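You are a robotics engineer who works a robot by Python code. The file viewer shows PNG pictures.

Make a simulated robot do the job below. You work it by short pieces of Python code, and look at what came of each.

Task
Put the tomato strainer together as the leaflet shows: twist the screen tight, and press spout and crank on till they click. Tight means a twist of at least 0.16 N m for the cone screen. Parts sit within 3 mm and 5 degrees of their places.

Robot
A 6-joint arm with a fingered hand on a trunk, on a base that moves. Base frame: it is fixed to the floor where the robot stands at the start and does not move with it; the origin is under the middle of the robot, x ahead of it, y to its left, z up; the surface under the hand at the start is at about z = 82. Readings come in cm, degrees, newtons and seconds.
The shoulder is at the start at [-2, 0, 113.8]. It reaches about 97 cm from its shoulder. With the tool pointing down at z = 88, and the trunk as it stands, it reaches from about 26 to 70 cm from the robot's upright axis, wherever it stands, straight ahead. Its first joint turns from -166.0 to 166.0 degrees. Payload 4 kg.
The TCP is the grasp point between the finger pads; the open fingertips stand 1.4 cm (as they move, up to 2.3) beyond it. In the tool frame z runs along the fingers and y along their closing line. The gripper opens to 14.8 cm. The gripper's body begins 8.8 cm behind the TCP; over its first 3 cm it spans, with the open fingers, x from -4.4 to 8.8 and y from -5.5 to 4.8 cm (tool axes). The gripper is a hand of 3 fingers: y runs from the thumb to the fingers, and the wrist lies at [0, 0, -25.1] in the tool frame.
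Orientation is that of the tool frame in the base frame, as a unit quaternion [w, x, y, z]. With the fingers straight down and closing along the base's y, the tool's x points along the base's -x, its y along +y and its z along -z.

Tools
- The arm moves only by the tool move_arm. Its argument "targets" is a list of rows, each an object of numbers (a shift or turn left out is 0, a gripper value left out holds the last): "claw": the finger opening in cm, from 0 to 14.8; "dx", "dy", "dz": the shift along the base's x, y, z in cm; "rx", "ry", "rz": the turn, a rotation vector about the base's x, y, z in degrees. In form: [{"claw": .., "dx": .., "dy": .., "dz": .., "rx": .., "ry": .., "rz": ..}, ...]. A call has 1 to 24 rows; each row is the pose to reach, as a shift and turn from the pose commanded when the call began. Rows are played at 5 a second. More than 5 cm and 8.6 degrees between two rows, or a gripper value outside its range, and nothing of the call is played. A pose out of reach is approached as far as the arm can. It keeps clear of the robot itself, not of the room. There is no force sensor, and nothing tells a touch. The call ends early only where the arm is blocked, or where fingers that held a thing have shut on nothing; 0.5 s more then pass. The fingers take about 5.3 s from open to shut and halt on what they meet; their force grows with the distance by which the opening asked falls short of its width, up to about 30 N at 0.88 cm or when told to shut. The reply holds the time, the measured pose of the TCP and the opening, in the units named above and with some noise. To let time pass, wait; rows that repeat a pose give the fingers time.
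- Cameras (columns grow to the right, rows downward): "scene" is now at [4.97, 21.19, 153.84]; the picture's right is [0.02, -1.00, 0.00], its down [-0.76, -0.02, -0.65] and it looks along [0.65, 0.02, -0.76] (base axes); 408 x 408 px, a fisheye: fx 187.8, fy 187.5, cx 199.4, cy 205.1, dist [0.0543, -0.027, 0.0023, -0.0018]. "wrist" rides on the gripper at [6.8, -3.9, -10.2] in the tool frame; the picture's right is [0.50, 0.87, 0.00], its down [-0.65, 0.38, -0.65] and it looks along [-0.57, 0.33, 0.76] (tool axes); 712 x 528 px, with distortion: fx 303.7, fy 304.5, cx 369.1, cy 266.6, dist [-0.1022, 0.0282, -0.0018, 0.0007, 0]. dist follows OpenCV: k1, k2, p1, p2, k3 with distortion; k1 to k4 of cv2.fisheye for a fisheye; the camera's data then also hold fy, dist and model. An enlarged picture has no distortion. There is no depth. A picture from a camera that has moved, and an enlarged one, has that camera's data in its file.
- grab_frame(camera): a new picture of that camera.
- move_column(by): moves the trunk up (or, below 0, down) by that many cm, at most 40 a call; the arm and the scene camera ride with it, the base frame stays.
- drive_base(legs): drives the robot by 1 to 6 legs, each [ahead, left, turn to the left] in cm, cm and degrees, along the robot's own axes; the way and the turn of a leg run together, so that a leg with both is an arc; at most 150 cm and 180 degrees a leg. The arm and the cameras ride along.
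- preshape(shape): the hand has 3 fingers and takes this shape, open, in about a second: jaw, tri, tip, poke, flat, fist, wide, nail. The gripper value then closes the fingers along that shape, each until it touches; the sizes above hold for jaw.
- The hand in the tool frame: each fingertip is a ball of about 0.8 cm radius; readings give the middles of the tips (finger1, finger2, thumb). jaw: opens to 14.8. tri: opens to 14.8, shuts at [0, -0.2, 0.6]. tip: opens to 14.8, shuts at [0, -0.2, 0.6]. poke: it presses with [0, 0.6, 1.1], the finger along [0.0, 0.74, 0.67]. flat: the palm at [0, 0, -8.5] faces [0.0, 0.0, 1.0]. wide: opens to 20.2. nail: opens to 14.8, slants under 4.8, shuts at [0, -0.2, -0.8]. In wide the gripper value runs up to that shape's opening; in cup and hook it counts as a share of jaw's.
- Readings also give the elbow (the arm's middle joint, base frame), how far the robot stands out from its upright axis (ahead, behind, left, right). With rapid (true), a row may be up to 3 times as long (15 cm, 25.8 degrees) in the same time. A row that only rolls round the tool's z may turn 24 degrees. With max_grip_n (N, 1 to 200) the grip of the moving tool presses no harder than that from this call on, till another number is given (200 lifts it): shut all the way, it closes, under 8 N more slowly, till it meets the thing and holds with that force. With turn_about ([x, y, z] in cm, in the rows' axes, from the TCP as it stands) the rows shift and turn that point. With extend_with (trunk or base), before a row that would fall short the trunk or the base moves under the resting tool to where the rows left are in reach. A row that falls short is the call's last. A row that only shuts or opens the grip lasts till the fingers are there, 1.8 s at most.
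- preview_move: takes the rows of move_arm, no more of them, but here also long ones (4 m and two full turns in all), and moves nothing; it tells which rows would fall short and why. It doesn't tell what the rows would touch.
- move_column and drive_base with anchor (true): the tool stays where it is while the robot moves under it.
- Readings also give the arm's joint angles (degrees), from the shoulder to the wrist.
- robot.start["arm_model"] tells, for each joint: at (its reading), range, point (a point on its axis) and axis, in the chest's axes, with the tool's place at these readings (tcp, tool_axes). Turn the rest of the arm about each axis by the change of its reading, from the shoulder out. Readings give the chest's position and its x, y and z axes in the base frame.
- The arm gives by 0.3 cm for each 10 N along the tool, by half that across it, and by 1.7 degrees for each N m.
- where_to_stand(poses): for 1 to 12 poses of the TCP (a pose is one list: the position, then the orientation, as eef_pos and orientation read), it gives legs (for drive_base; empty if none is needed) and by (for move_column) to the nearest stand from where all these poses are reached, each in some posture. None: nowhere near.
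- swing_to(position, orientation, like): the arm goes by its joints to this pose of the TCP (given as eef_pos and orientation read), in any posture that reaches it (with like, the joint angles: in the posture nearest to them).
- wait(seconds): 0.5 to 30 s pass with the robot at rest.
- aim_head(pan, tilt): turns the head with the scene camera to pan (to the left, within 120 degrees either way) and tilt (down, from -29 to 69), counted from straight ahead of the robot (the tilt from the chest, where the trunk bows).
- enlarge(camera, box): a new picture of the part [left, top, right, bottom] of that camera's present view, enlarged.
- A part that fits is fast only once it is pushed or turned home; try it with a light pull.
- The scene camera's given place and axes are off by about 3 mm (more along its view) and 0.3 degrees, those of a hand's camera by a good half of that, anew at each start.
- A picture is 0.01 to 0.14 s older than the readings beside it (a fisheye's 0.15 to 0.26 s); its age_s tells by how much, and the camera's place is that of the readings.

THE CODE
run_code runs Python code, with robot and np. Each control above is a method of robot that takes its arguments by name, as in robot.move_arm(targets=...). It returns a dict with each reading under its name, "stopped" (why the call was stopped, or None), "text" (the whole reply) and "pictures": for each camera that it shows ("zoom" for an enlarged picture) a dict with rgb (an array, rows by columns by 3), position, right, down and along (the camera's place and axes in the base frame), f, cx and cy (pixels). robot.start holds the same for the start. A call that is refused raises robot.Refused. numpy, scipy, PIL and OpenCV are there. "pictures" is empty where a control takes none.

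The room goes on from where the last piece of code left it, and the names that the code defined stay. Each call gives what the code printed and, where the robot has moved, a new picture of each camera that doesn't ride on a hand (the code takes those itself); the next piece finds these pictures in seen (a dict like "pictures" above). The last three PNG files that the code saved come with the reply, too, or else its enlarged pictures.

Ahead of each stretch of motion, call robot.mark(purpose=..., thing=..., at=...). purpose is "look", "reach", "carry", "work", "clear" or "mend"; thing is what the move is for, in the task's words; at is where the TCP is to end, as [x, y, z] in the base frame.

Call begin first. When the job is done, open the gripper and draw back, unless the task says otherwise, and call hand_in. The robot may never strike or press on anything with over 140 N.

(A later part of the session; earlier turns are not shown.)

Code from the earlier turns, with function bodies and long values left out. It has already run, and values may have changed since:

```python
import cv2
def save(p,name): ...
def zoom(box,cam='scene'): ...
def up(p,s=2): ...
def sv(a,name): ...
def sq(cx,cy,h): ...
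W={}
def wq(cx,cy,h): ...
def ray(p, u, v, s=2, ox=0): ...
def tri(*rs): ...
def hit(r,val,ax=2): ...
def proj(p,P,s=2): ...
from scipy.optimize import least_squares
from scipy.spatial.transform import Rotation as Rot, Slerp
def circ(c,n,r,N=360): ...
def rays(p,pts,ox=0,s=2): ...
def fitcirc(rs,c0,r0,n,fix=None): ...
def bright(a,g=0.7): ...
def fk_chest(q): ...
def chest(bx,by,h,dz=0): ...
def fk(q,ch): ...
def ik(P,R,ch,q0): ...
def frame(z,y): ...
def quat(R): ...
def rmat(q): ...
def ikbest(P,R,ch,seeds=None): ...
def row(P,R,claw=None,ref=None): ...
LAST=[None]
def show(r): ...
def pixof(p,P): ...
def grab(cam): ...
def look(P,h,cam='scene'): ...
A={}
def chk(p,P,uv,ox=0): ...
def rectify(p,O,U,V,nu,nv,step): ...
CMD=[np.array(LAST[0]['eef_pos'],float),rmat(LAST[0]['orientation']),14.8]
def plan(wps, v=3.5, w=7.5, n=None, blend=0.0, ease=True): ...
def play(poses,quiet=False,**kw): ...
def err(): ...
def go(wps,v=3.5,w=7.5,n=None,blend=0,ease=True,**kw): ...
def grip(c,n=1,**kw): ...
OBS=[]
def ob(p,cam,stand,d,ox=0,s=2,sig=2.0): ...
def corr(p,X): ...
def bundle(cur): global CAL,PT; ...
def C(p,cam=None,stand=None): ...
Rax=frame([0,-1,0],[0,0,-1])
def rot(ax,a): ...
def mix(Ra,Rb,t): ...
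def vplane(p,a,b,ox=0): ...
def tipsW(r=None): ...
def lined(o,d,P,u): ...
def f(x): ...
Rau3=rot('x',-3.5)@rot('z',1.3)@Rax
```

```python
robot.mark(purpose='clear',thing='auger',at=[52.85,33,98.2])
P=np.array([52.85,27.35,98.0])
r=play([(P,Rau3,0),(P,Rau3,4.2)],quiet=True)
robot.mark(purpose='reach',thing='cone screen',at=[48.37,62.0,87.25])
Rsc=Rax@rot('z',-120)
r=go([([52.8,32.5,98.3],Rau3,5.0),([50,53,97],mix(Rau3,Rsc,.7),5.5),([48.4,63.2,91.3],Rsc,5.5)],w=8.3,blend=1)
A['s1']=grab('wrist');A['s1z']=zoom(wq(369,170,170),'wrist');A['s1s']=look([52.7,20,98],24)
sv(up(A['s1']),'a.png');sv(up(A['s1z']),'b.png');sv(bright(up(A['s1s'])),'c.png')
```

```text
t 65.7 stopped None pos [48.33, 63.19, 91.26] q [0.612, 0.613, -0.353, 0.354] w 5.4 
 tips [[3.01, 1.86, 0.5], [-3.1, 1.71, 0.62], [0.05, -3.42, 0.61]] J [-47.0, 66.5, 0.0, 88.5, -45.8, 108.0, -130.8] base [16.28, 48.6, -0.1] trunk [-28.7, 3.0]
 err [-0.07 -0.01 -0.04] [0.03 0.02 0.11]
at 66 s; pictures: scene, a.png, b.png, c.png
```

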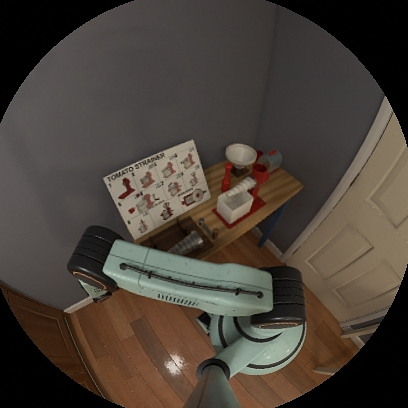

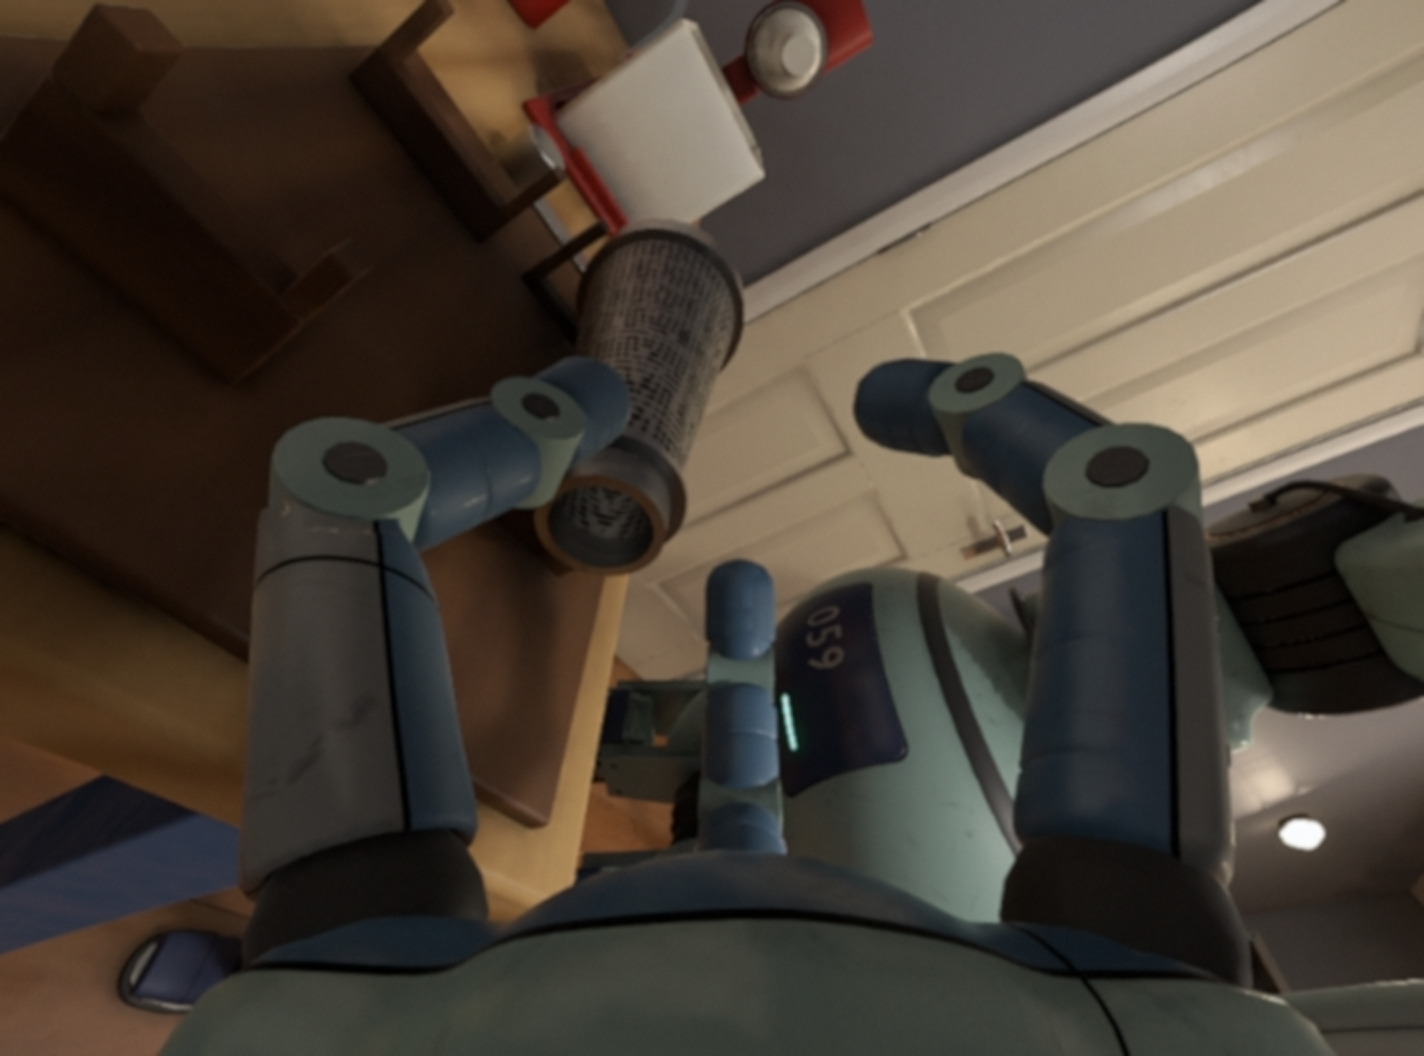

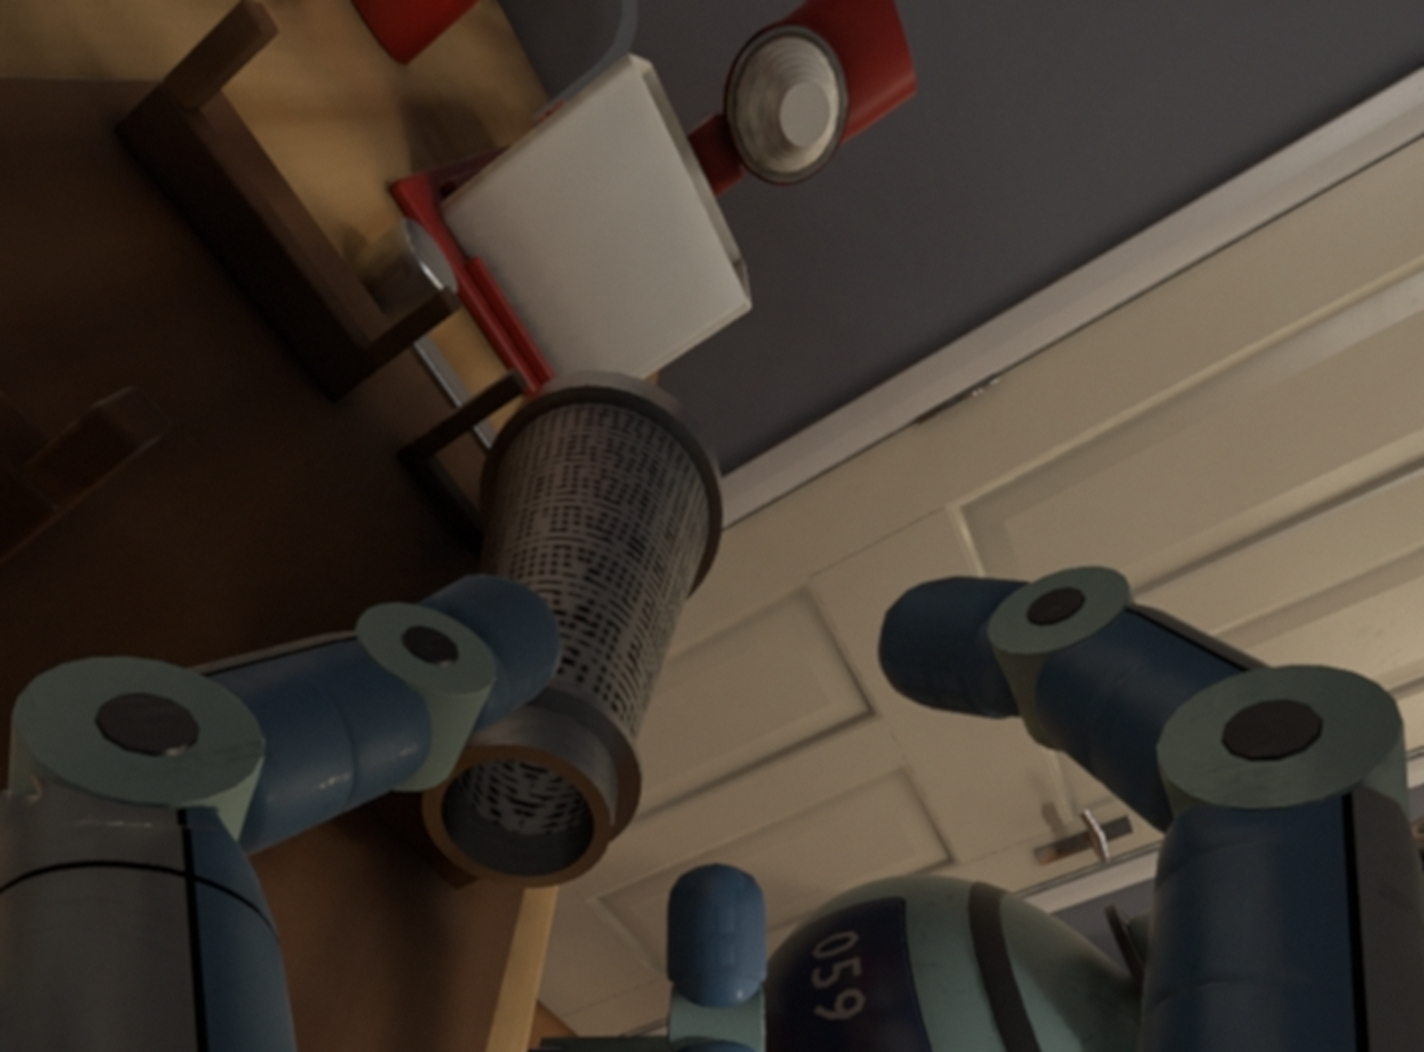

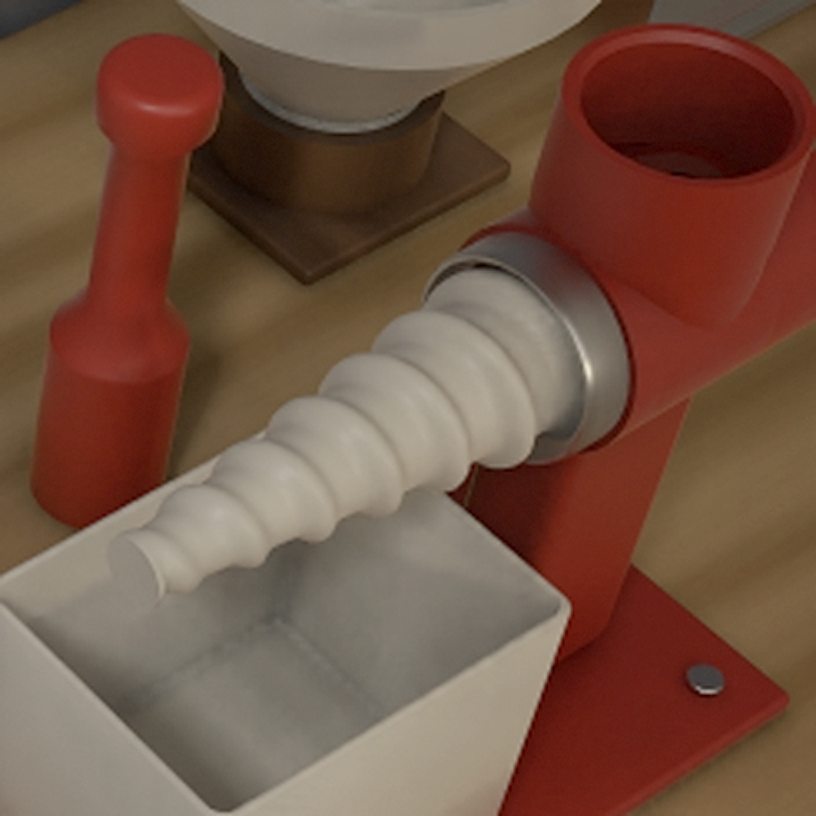

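```python
z=C(A['s1z']);a7=C(A['a7z']);s=C(A['s1s'])
Rn=rays(z,[(423,805),(445,853),(490,880),(540,886),(585,870),(609,825),(590,780),(545,751),(495,744)])+rays(a7,[(1147,195),(1175,100),(1250,20),(1165,270),(1225,309),(1300,290),(1380,222)])
print('nose',fitcirc(Rn,[48.4,62,87.3],1.66,[0,1,0]))
Rf=rays(z,[(530,705),(580,712),(620,740),(641,790),(625,828)])+rays(a7,[(1078,200),(1105,80),(1160,10),(1100,285),(1160,321),(1210,322)])
print('flange',fitcirc(Rf,[48.4,60.6,87.3],2.1,[0,1,0]))
Rm=rays(z,[(560,378),(600,370),(650,385),(700,440)])+rays(C(A['a7s']),[(645,329),(690,358),(740,430),(765,500)])
print('mouth',fitcirc(Rm,[48.4,45.8,87.3],3.68,[0,1,0],fix=[3]))
print('auger tip',tri(ray(z,805,113),ray(s,135,571)))
```

```text
nose (array([48.45, 61.83, 87.33,  1.61]), 0.272)
flange (array([48.48, 61.14, 87.41,  2.07]), 0.203)
mouth (array([48.31, 45.56, 87.14,  3.68]), 0.077)
auger tip (array([52.68, 28.55, 97.98]), 0.02)
at 66 s; pictures: none, as the robot has not moved
```

```python
def overlay(p,circs,s=2,g=.6):
    im=bright(up(p,s),g)
    for c_,n,r_ in circs:
        for u,v in proj(p,circ(c_,n,r_,60),s): cv2.circle(im,(int(round(u)),int(round(v))),2,(0,255,0),-1)
    return im
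A['s1n']=look([48.4,61.5,87.3],50,'wrist');n1=C(A['s1n'])
cc=[([48.37,62.04,87.28],[0,1,0],1.66),([48.38,60.65,87.25],[0,1,0],2.1)]
sv(overlay(n1,cc),'a.png');sv(overlay(a7,cc,3)[:700,1200:],'b.png');sv(overlay(C(A['a1n']),cc),'c.png')
```

```text
at 66 s; pictures: a.png, b.png, c.png
```

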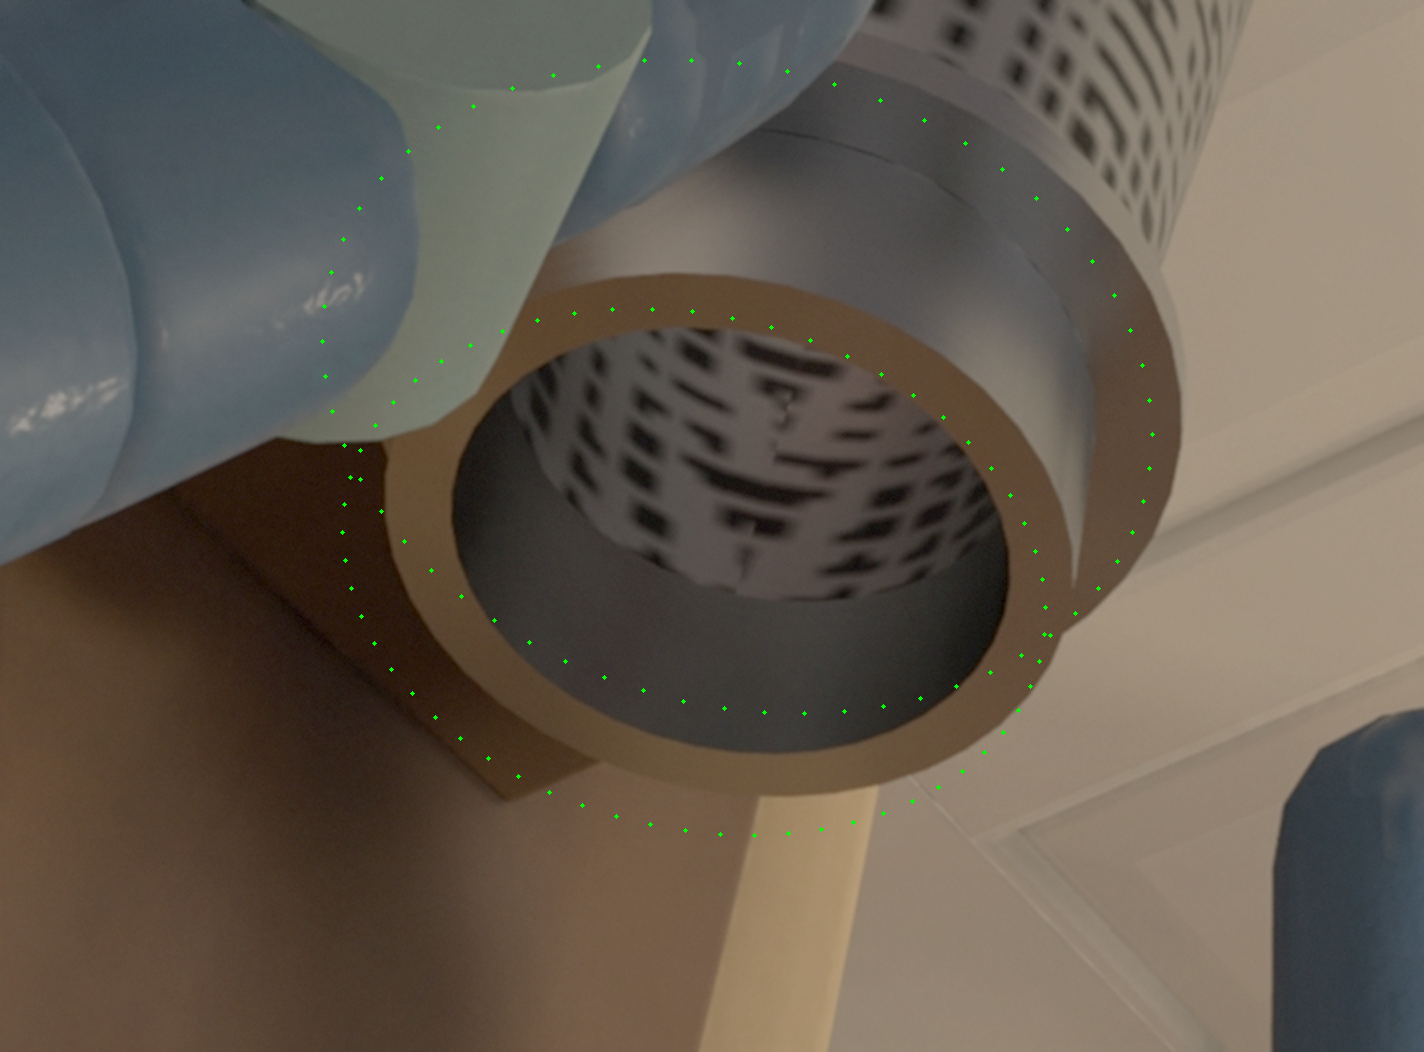

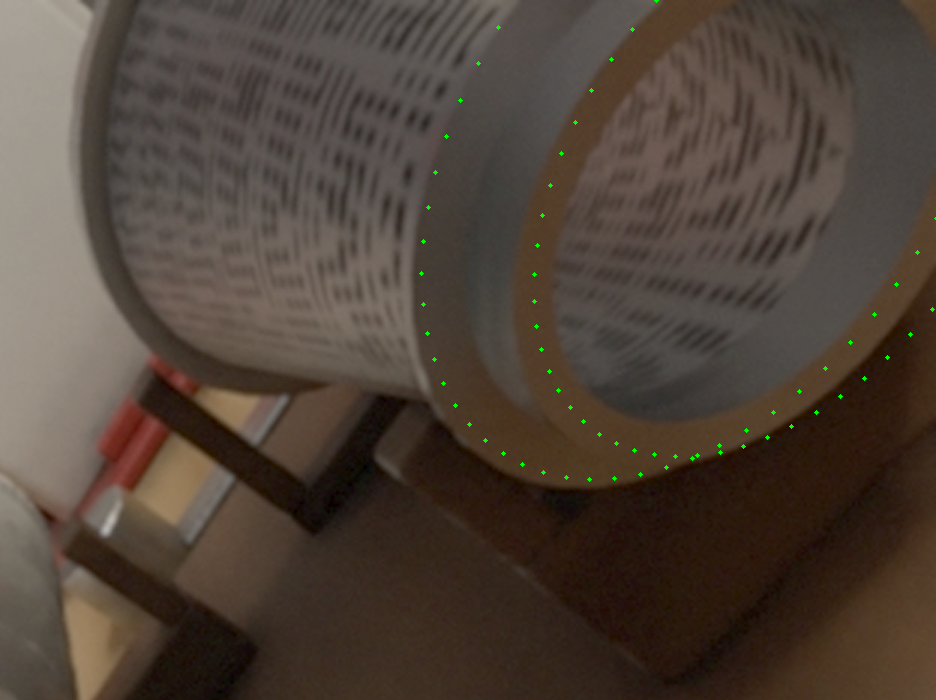

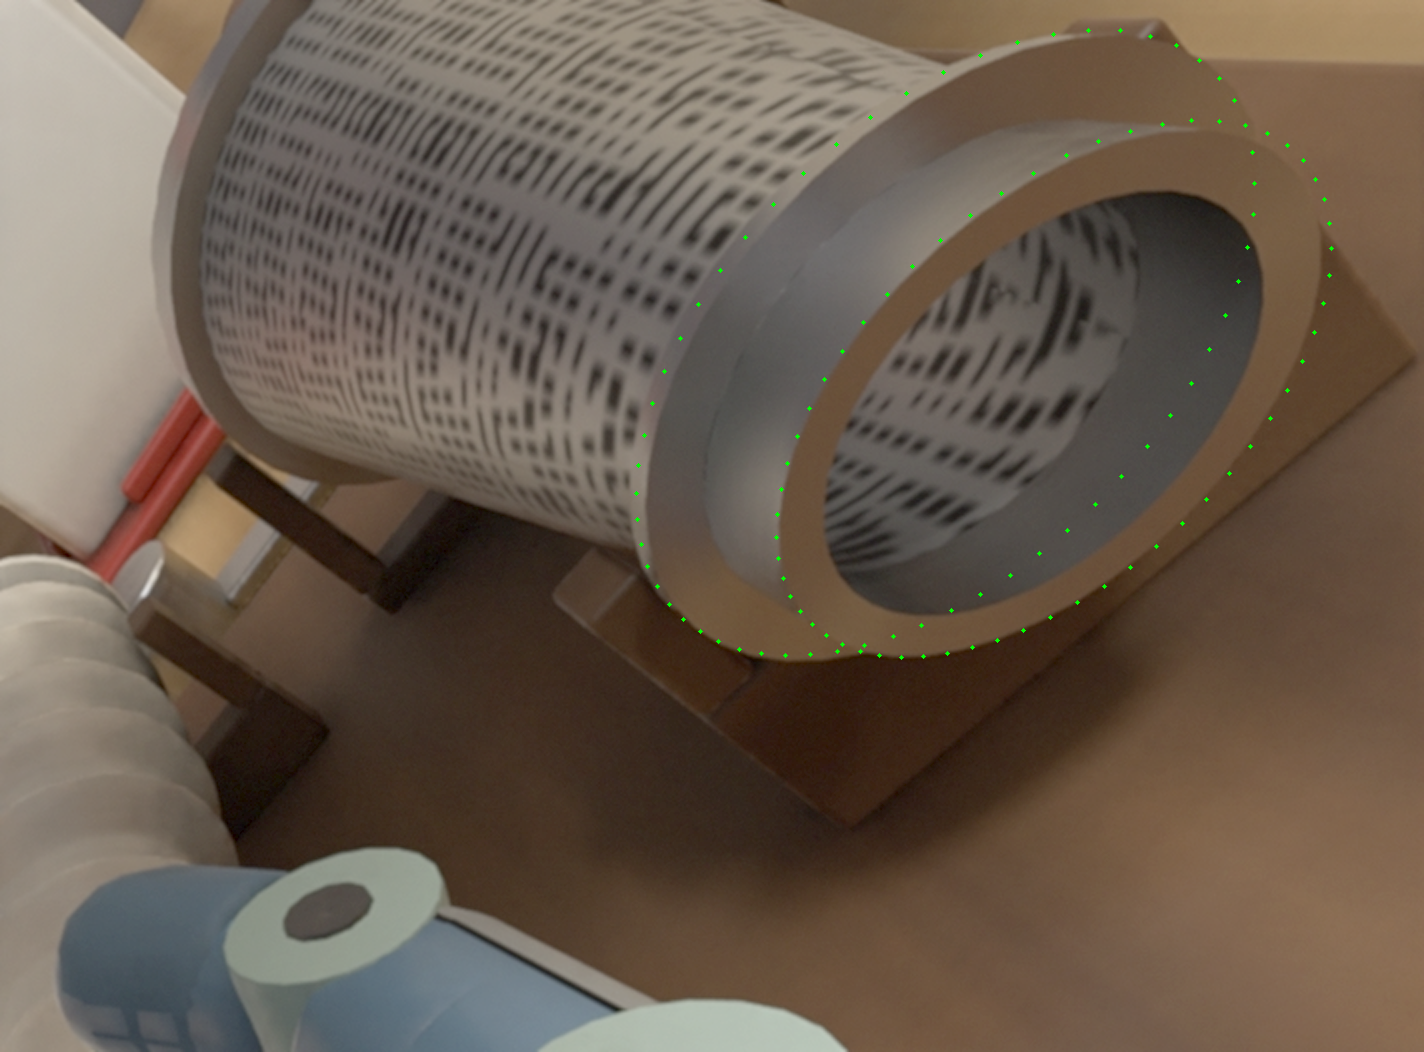

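```python
N1=rays(n1,[(385,500),(410,610),(480,700),(600,768),(780,796),(920,772),(1030,695),(1074,585),(1030,450),(920,340),(790,285),(680,273),(560,288)])
F1=rays(n1,[(840,62),(940,100),(1060,180),(1150,300),(1183,420),(1150,550),(1080,622)])
a7N=rays(a7,[(1200+x,y) for x,y in [(516,270),(545,130),(640,10),(550,405),(660,465),(800,415),(900,305)]],s=3)
print('nose',fitcirc(N1,[48.4,62,87.3],1.63,[0,1,0],fix=[3]),fitcirc(N1+a7N,[48.4,62,87.3],1.63,[0,1,0]))
print('flange',fitcirc(F1,[48.4,60.6,87.35],2.1,[0,1,0],fix=[2]))
```

```text
nose (array([48.46, 62.02, 87.54,  1.63]), 0.031) (array([48.42, 61.89, 87.4 ,  1.66]), 0.113)
flange (array([48.31, 60.55, 87.35,  2.13]), 0.015)
at 66 s; pictures: none, as the robot has not moved
```

```python
ps=plan([([48.43,62.7,88.2],Rsc,5.2),([48.43,62.0,87.33],Rsc,4.8)],v=1.2)
ps+=[(ps[-1][0],ps[-1][1],0.0)]
r=play(ps);print(tipsW())
A['s2z']=zoom(wq(369,170,130),'wrist')
sv(bright(up(A['s2z'])),'a.png')
```

```text
t 68.5 stopped None pos [48.36, 61.98, 87.34] q [0.613, 0.612, -0.354, 0.353] w 2.75 
 tips [[1.85, 1.01, 0.53], [-1.87, 1.28, 0.65], [-0.03, -2.2, 0.58]] J [-45.6, 71.5, 0.0, 86.1, -46.3, 105.9, -129.2] base [16.28, 48.6, -0.1] trunk [-28.7, 3.0]
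 err [-0.07 -0.02  0.01] [-0.03  0.02 -0.11]
[[48.41 61.45 89.45]
 [46.31 61.33 86.36]
 [50.25 61.4  86.21]]
at 68 s; pictures: scene, a.png
```

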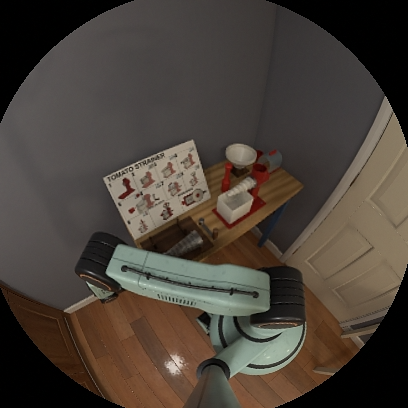

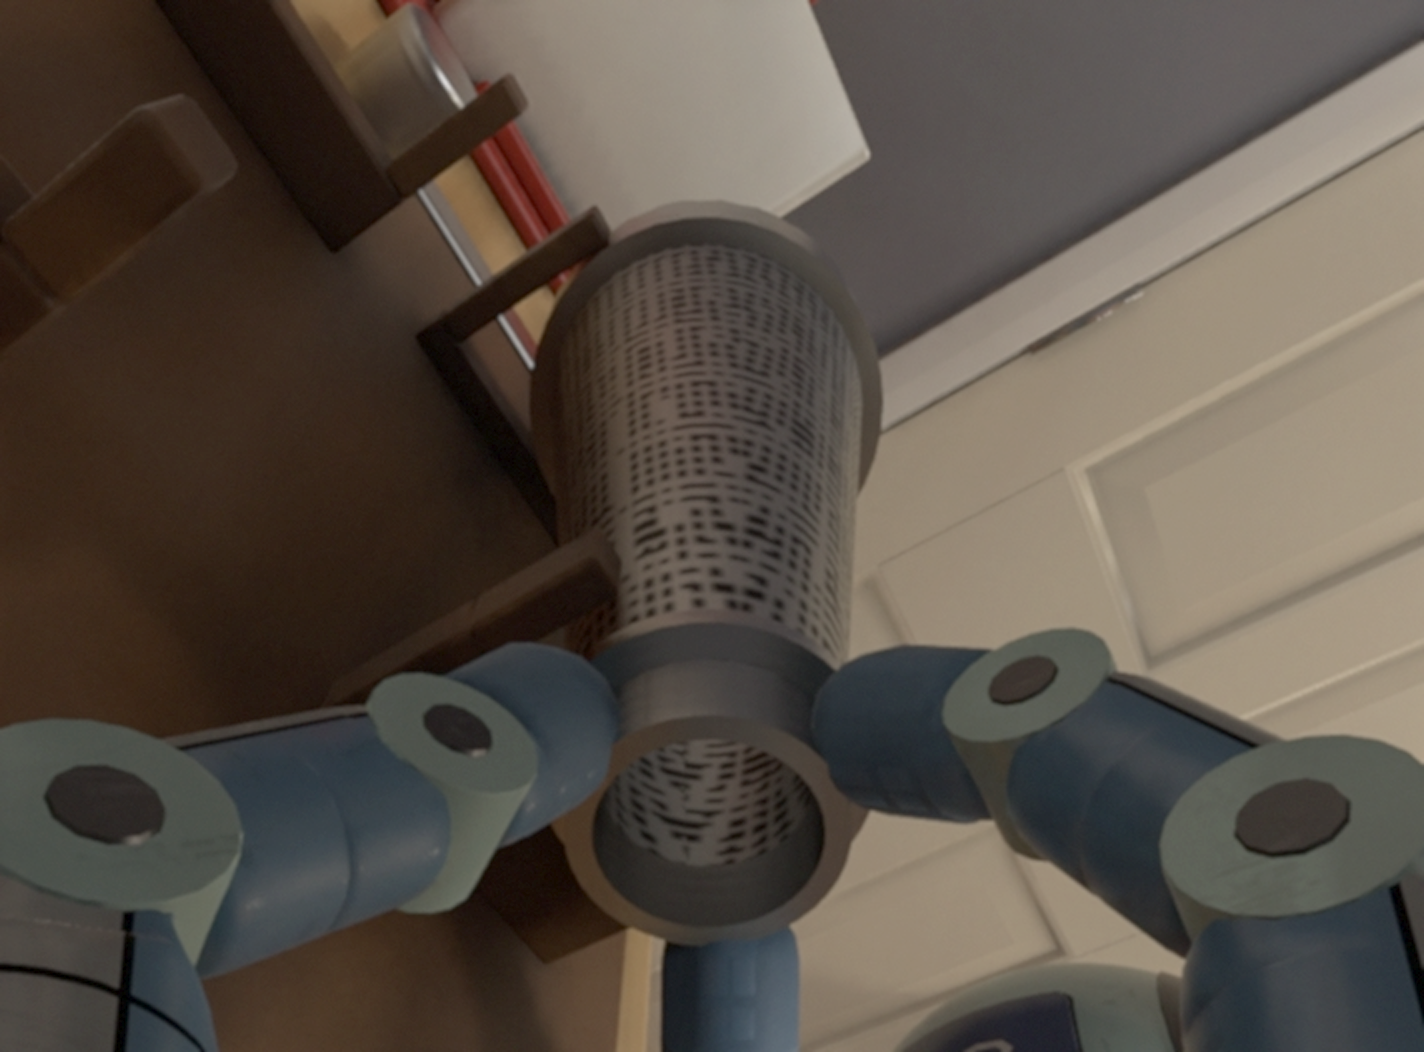

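```python
robot.mark(purpose='carry',thing='cone screen',at=[52.8,30.8,97.95])
r=go([(CMD[0]+[0,0,2.5],)],v=.85)
A['s3z']=zoom(wq(369,170,130),'wrist')
sv(bright(up(A['s3z'])),'a.png')
```

```text
t 69.8 stopped None pos [48.4, 61.78, 89.92] q [0.612, 0.613, -0.354, 0.352] w 2.81 
 tips [[1.61, 1.16, 0.49], [-1.89, 1.18, 0.59], [-0.05, -2.11, 0.51]] J [-45.9, 67.7, 0.0, 89.2, -46.4, 106.1, -129.7] base [16.28, 48.6, -0.1] trunk [-28.7, 3.0]
 err [-0.03 -0.22  0.09] [ 0.15  0.09 -0.1 ]
at 70 s; pictures: scene, a.png
```

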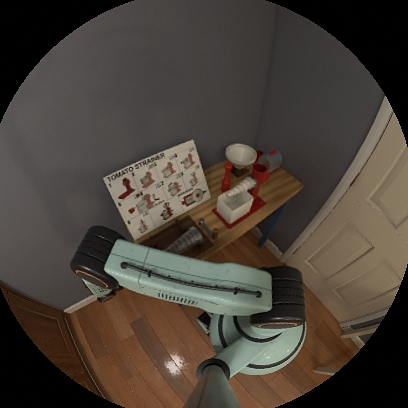

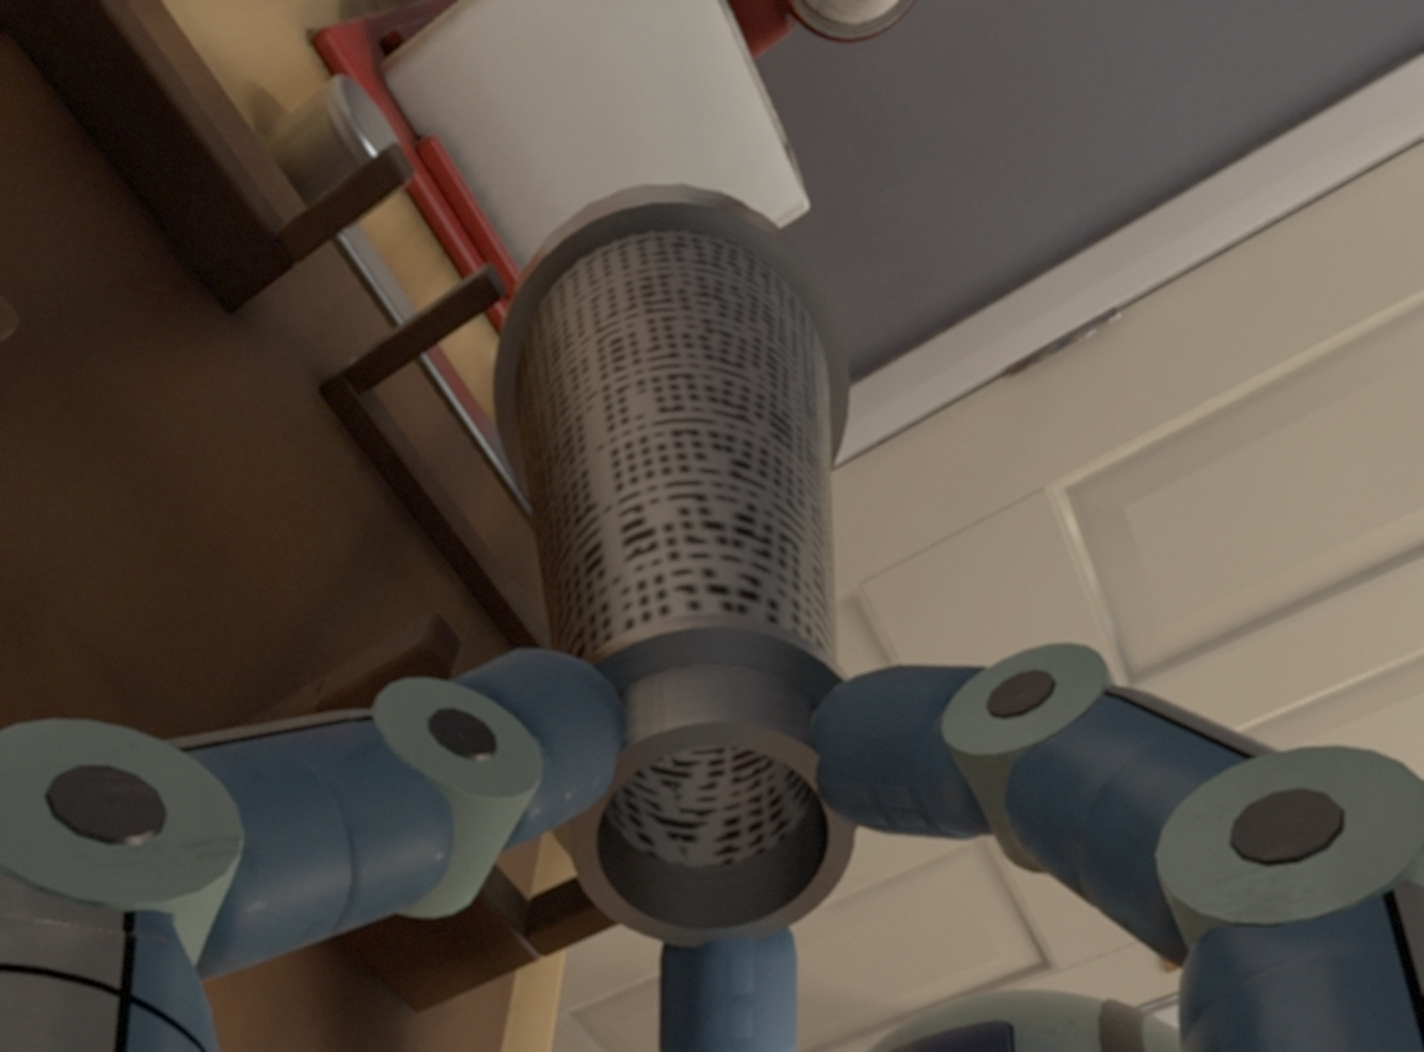

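```python
z2=C(A['s2z']);z3=C(A['s3z'])
f2=fitcirc(rays(z2,[(530,410),(548,325),(600,255),(650,226),(708,217),(770,228),(830,275),(868,345),(881,420),(866,485),(545,480)]),[48.4,47.6,87.2],3.68,[0,1,0],fix=[3]);print(f2)
R3=rays(z3,[(495,400),(515,312),(565,244),(620,211),(675,202),(735,213),(795,260),(835,330),(847,405),(834,470),(512,470)])
f3=fitcirc(R3,[48.4,f2[0][1]-.2,89.2],3.68,[-.05,1,.03],fix=[1]);print(f3)
n3=fitcirc(rays(z3,[(575,845),(600,780),(650,737),(712,723),(775,737),(853,845),(825,900),(770,935),(710,946),(650,933),(600,898)]),[48.4,61.8,89.9],1.66,[-.05,1,.03],fix=[1]);print(n3)
def pose(): return np.array(LAST[0]['eef_pos']),rmat(LAST[0]['orientation'])
Pt,Rt=pose();nose_t=Rt.T@(n3[0][:3]-Pt);ring_t=Rt.T@(f3[0][:3]-Pt);print(nose_t,ring_t)
def align(Rt,a_t,target):
    a=Rt@a_t;a/=np.linalg.norm(a);v=np.cross(a,target);return Rot.from_rotvec(v/np.linalg.norm(v)*np.arcsin(np.linalg.norm(v))).as_matrix()@Rt
Rsc2=align(Rt,ring_t-nose_t,[0,-1,0]);print(Rsc2[:,2])
Pn=np.array([52.8,47,97.95])-Rsc2@nose_t;print(Pn)
r=go([([49.2,60,95],mix(Rsc,Rsc2,.5)),([52.3,53,98],Rsc2),(Pn,Rsc2)],v=1.8,blend=1.5)
A['s4z']=zoom(wq(369,170,130),'wrist');A['s4s']=look([52.7,25,98],24)
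sv(bright(up(A['s4z'])),'a.png');sv(bright(up(A['s4s'])),'b.png')
```

```text
(array([48.28, 47.04, 87.25,  3.68]), 0.083)
(array([48.89, 46.84, 89.16,  3.68]), 0.073)
(array([48.29, 61.8 , 89.96,  1.55]), 0.027)
[-0.02  0.12 -0.02] [-0.37 -0.81 14.94]
[-0.04 -1.    0.05]
[52.91 46.97 97.91]
t 72.8 stopped None pos [52.85, 47.13, 97.93] q [0.636, 0.59, -0.356, 0.347] w 2.82 
 tips [[1.61, 1.16, 0.49], [-1.8, 1.26, 0.64], [-0.05, -2.11, 0.51]] J [-29.0, 53.9, 0.0, 106.4, -60.3, 102.8, -130.5] base [16.28, 48.6, -0.1] trunk [-28.7, 3.0]
 err [-0.06  0.16  0.02] [ 0.07  0.25 -0.11]
at 73 s; pictures: scene, a.png, b.png
```

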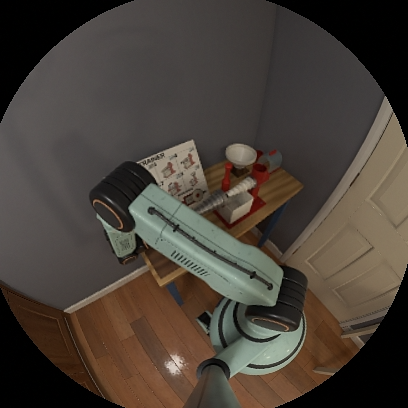

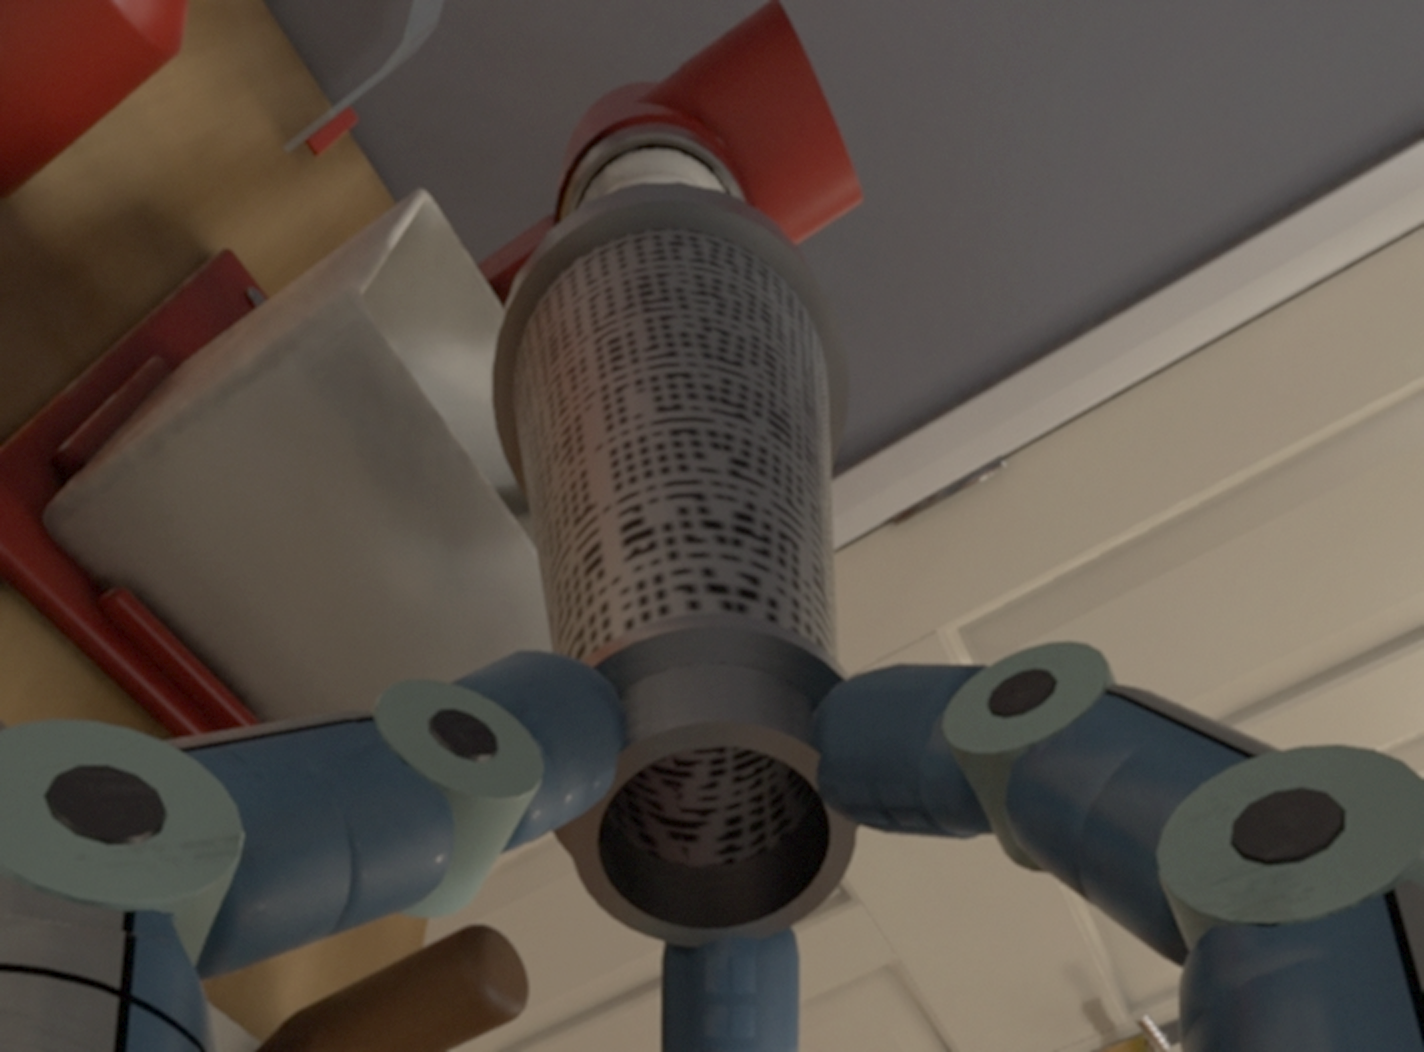

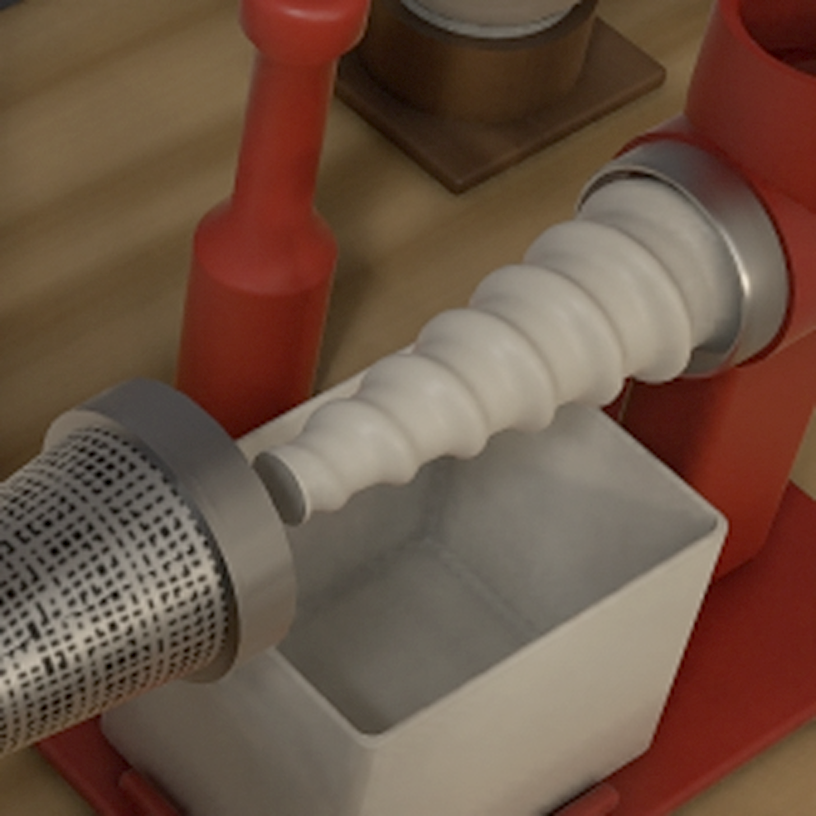

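```python
z=C(A['s4z']);s=C(A['s4s'])
WM=[(590,203),(625,188),(670,183),(715,191),(755,210)]
WR=[(495,400),(515,312),(565,244),(620,211),(675,202),(735,213),(795,260),(835,330),(847,405),(834,470),(512,470)]
print('mouth',fitcirc(rays(s,[(138,378),(185,393),(235,440),(275,505),(296,580),(285,635)])+rays(z,WM),[52.8,30.8,98],3.65,[0,1,0]))
print('ring back',fitcirc(rays(s,[(45,445),(55,420),(80,411),(130,430),(185,485),(228,565),(240,635),(225,674),(198,684)])+rays(z,WR),[52.8,32.5,98],3.65,[0,1,0]))
print('barrel',fitcirc(rays(s,[(622,148),(658,129),(710,143),(768,200),(790,270),(775,330)])+rays(z,[(556,205),(575,158),(610,125),(650,117),(695,130),(728,162)]),[52.8,14.35,98],3.27,[0,1,0]))
print('collar',fitcirc(rays(s,[(578,215),(590,182),(625,166),(675,177),(725,228),(746,295),(732,352),(695,375)])+rays(z,[(570,200),(600,158),(652,139),(700,153),(735,188)]),[52.8,15.65,98],3.,[0,1,0]))
```

```text
mouth (array([52.94, 30.89, 98.19,  3.53]), 0.148)
ring back (array([52.9 , 32.75, 98.17,  3.57]), 0.219)
barrel (array([52.8 , 14.17, 98.04,  3.03]), 0.257)
collar (array([52.59, 15.78, 98.07,  2.86]), 0.191)
at 73 s; pictures: none, as the robot has not moved
```

```python
COBS=[]  # (name,p,pts,ox,sig_cm)
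CI={}
def cob(name,p,pts,ox=0,sig=.05,s=2): C(p);COBS.append((name,p,[(u-ox,v) for u,v in pts],s,sig))
CI['collar']=([52.8,15.65,98,3.0],[0,1,0]);CI['barrel']=([52.8,14.35,98,3.27],[0,1,0]);CI['throat']=([52.7,10.9,104.4,3.15],[0,0,1])
CI['m4']=([52.9,30.8,98.1,3.65],[0,1,0]);CI['r4']=([52.9,32.5,98.1,3.65],[0,1,0]);CI['ae8']=([52.7,22.6,97.8,2.68],[0,1,0])
cob('collar',W['tub'],[(1352,50),(1343,120),(1310,205),(1270,275),(1225,330)],sig=.1)
cob('collar',A['a1cs'],[(222,460),(235,405),(275,387),(330,405),(380,465),(397,535),(383,585),(335,601),(280,578),(235,515)])
cob('collar',A['a8c'],[(645,780),(665,690),(730,612),(830,576),(925,612),(985,690),(1003,770)])
cob('collar',A['s4z'],[(570,200),(600,158),(652,139),(700,153),(735,188)],sig=.1)
cob('barrel',A['a1c'],[(510,230),(600,343),(725,387),(850,345),(960,180),(987,30)],sig=.1)
cob('barrel',A['a1cs'],[(270,373),(310,353),(360,367),(415,425),(440,500),(425,560)])
cob('barrel',W['tub'],[(1285,10),(1262,110),(1200,225)])
cob('barrel',A['a8c'],[(700,590),(760,550),(830,534),(910,555),(980,630),(1018,740)])
cob('barrel',A['s4z'],[(556,205),(575,158),(610,125),(650,117),(695,130),(728,162)],sig=.1)
cob('barrel',A['s1z'],[(723,100),(745,45),(785,25),(830,50),(848,105),(828,162),(787,185),(745,160)],sig=.15)
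cob('throat',W['tub'],[(735,262),(760,350),(860,440),(985,466),(1100,435),(1175,355),(1195,280),(950,78),(850,98),(1080,112)])
cob('throat',A['a1cs'],[(367,210),(400,163),(470,149),(560,172),(628,245),(605,292),(530,312),(430,287)])
cob('throat',A['t4'],[(100,948),(200,955),(10,932),(30,864),(130,872)],sig=.1)
cob('m4',A['s4s'],[(138,378),(185,393),(235,440),(275,505),(296,580),(285,635)]);cob('m4',A['s4z'],WM)
cob('r4',A['s4s'],[(45,445),(55,420),(80,411),(130,430),(185,485),(228,565),(240,635),(225,674),(198,684)]);cob('r4',A['s4z'],WR)
cob('ae8',A['a8s'],[(340,343),(380,360),(415,392),(437,440),(445,480),(435,520)]);cob('ae8',A['a8c'],[(668,775),(720,718),(770,691),(830,682),(890,692),(945,725),(990,780)])
OBS[:]=[o for o in OBS if not(o[0]=='pl' and o[1] is A['a1z'])]
ob(A['a10z'],'w',1,dict(bolt=(1197,517),pNR=(1226,463),tNR=(1056,444)));ob(A['a9z'],'w',1,dict(pNR=(1163,407),tNR=(1001,371),tNL=(1115,528),tFL=(820,855)))
ob(A['a8z'],'w',1,dict(pNR=(1096,357),tNR=(950,314),tNL=(1015,408),pNL=(1333,549)));ob(A['s4z'],'w',1,dict(tFR=(422,191),tFL=(355,294),pFR=(229,251)))
ob(A['s1z'],'w',1,dict(tFL=(632,57),tNL=(749,305),pFL=(398,182)))
ob(A['a1t'],'s',1,dict(tNR=(1463,353),tNL=(1138,556),tFL=(917,337),tFR=(1234,160)),ox=816);ob(A['a9s'],'s',1,dict(bolt=(585,739),pNR=(665,757),tNR=(449,668)))
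ob(A['s4s'],'s',1,dict(tNR=(724,520),tNL=(371,742)))
def bundle(cur):
    global CAL,PT,CIR
    names=sorted({o[0] for o in OBS if sum(1 for b in OBS if b[0]==o[0])>1});obs=[o for o in OBS if o[0] in names]
    cn=sorted({o[0] for o in COBS})
    stands=sorted(({o[1]['stand'] for o in obs}|{o[1]['stand'] for o in COBS})-{cur})
    P0=[tri(*[ray(o[1],o[2],o[3],o[4]) for o in obs if o[0]==n])[0] for n in names]
    def unpack(x):
        X={'s':x[:6],'w':x[6:12]};k=12
        for s_ in stands: X[s_]=x[k:k+3];k+=3
        return X,dict(zip(names,x[k:k+3*len(names)].reshape(-1,3))),dict(zip(cn,x[k+3*len(names):].reshape(-1,4)))
    camd=[]
    for n,p,pts,s_,sig in COBS:
        M=np.stack([p['right'],p['down'],p['along']],1);camd.append(np.array([np.linalg.solve(M,d) for o,d in rays(p,pts,s=s_)]))
    def f(x,rep=False):
        X,P,Q=unpack(x);res=[];cc={}
        for n,p,u,v,s_,sig in obs:
            if id(p) not in cc: cc[id(p)]=corr(p,X)
            res+=list((proj(cc[id(p)],P[n],s_)[0]-[u,v])/sig)
        for (n,p,pts,s_,sig),D in zip(COBS,camd):
            if id(p) not in cc: cc[id(p)]=corr(p,X)
            q=cc[id(p)];d=D@np.stack([q['right'],q['down'],q['along']],0);o=q['position'];nn=np.array(CI[n][1],float);c_=Q[n]
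            v=o+d*(((c_[:3]-o)@nn)/(d@nn))[:,None]-c_[:3];L=np.linalg.norm(v,axis=1);v/=L[:,None];m=np.cross(np.cross(nn,v),d);m/=np.linalg.norm(m,axis=1)[:,None]
            e=(L-c_[3])*np.abs((m*v).sum(1));res+=list(e/sig)
            if rep and np.abs(e).max()>.12: print('  circ',n,p['cam'],e)
        res+=list(X['s']/[.2,.2,.4,.25,.25,.25])+list(X['w']/[.13,.13,.25,.17,.17,.17])
        for s_ in stands: res+=list(X[s_]/[.4,.4,.3])
        return np.array(res)
    s=least_squares(f,np.r_[np.zeros(12+3*len(stands)),np.ravel(P0),np.ravel([CI[n][0] for n in cn])],loss='soft_l1')
    CAL,PT,CIR=unpack(s.x);print(CAL,'rms',np.sqrt((s.fun**2).mean()));f(s.x,True)
    rr=s.fun[:2*len(obs)].reshape(-1,2)
    for o,e in zip(obs,rr):
        if np.abs(e).max()>2: print('  big',o[0],o[1]['cam'],o[1]['stand'],e)
    print({k:list(np.round(v,2).tolist()) for k,v in PT.items()});print(CIR)
bundle(1)
```

```text
{'s': array([-0.05,  0.14, -0.81,  0.18,  0.1 , -0.  ]), 'w': array([ 0.05,  0.09, -0.05,  0.21, -0.26, -0.09]), 0: array([0.12, 0.05, 0.1 ])} rms 1.201776682247775
  circ collar s [-0.02  0.04  0.05  0.13  0.15  0.14  0.18  0.04  0.07  0.01]
  circ barrel w [ 0.02 -0.01 -0.01 -0.09 -0.15 -0.2 ]
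  circ barrel w [ 0.09  0.17  0.11 -0.03  0.   -0.08 -0.17 -0.36]
  circ throat s [ 0.04  0.01 -0.06 -0.13 -0.    0.03 -0.03 -0.07]
  circ r4 s [ 0.1   0.13  0.02 -0.03  0.01  0.04  0.04  0.01  0.01]
  big hsR s 0 [-2.67  0.43]
  big pNR w 1 [0.43 2.39]
  big shaft w 1 [2.33 0.19]
  big bolt w 1 [ 2.51 -0.09]
  big pNL s 1 [ 5.57 -5.25]
  big hub w 1 [-2.58  2.28]
  big tNR w 1 [-2.66  1.61]
  big tNL w 1 [0.97 3.52]
  big pNR w 1 [ 0.37 -2.08]
  big pNL w 1 [9.85 0.92]
  big tFL w 1 [0.36 4.71]
  big tNL w 1 [0.53 2.6 ]
  big pFL w 1 [-0.38  4.37]
  big tNR s 1 [1.09 3.25]
{'armend': [45.6, 38.38, 82.52], 'bFL': [62.09, 66.72, 83.02], 'bNL': [43.29, 66.52, 83.07], 'bNR': [43.65, 40.75, 82.74], 'bolt': [48.02, 7.01, 83.17], 'gL': [64.88, -15.11, 94.89], 'gR': [65.08, -20.97, 94.71], 'hsL': [68.65, 4.53, 82.69], 'hsR': [68.6, -5.22, 82.87], 'hub': [56.13, 38.32, 84.6], 'leafBL': [65.33, 67.79, 82.61], 'leafBR': [65.53, 25.89, 82.63], 'leafTR': [80.3, 25.92, 108.69], 'pFL': [59.03, 30.37, 82.65], 'pFR': [59.06, 5.15, 82.72], 'pNL': [45.95, 30.11, 83.22], 'pNR': [46.23, 5.18, 82.8], 'pl': [65.57, 16.55, 99.34], 'shaft': [57.97, 40.82, 87.39], 'tFL': [57.47, 28.64, 92.88], 'tFR': [57.5, 16.27, 92.74], 'tNL': [47.91, 28.68, 92.88], 'tNR': [47.86, 16.34, 92.84]}
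{'ae8': array([52.58, 22.48, 97.87,  2.67]), 'barrel': array([52.62, 14.35, 98.07,  3.27]), 'collar': array([52.59, 15.74, 98.  ,  2.96]), 'm4': array([52.96, 30.87, 98.13,  3.64]), 'r4': array([52.91, 32.65, 98.15,  3.62]), 'throat': array([ 52.61,  11.06, 104.61,   3.15])}
at 73 s; pictures: none, as the robot has not moved
```

```python
Rsc3=rot('z',-.7)@rot('x',.3)@Rsc2
r=go([([52.92,32.6,97.93],Rsc3)],v=1.5)
A['s5z']=zoom(wq(355,110,70),'wrist');A['s5s']=look([52.7,16,98],14)
sv(bright(up(A['s5z'])),'a.png');sv(bright(up(A['s5s'],3)),'b.png')
```

```text
t 75.2 stopped None pos [52.87, 32.51, 97.97] q [0.637, 0.589, -0.36, 0.343] w 2.75 
 tips [[1.61, 1.16, 0.49], [-1.8, 1.26, 0.64], [-0.05, -2.11, 0.51]] J [-11.8, 50.9, 0.0, 116.4, -75.7, 95.6, -125.8] base [16.28, 48.6, -0.1] trunk [-28.7, 3.0]
 err [-0.05 -0.09  0.04] [-0.05  0.23 -0.05]
at 75 s; pictures: scene, a.png, b.png
```

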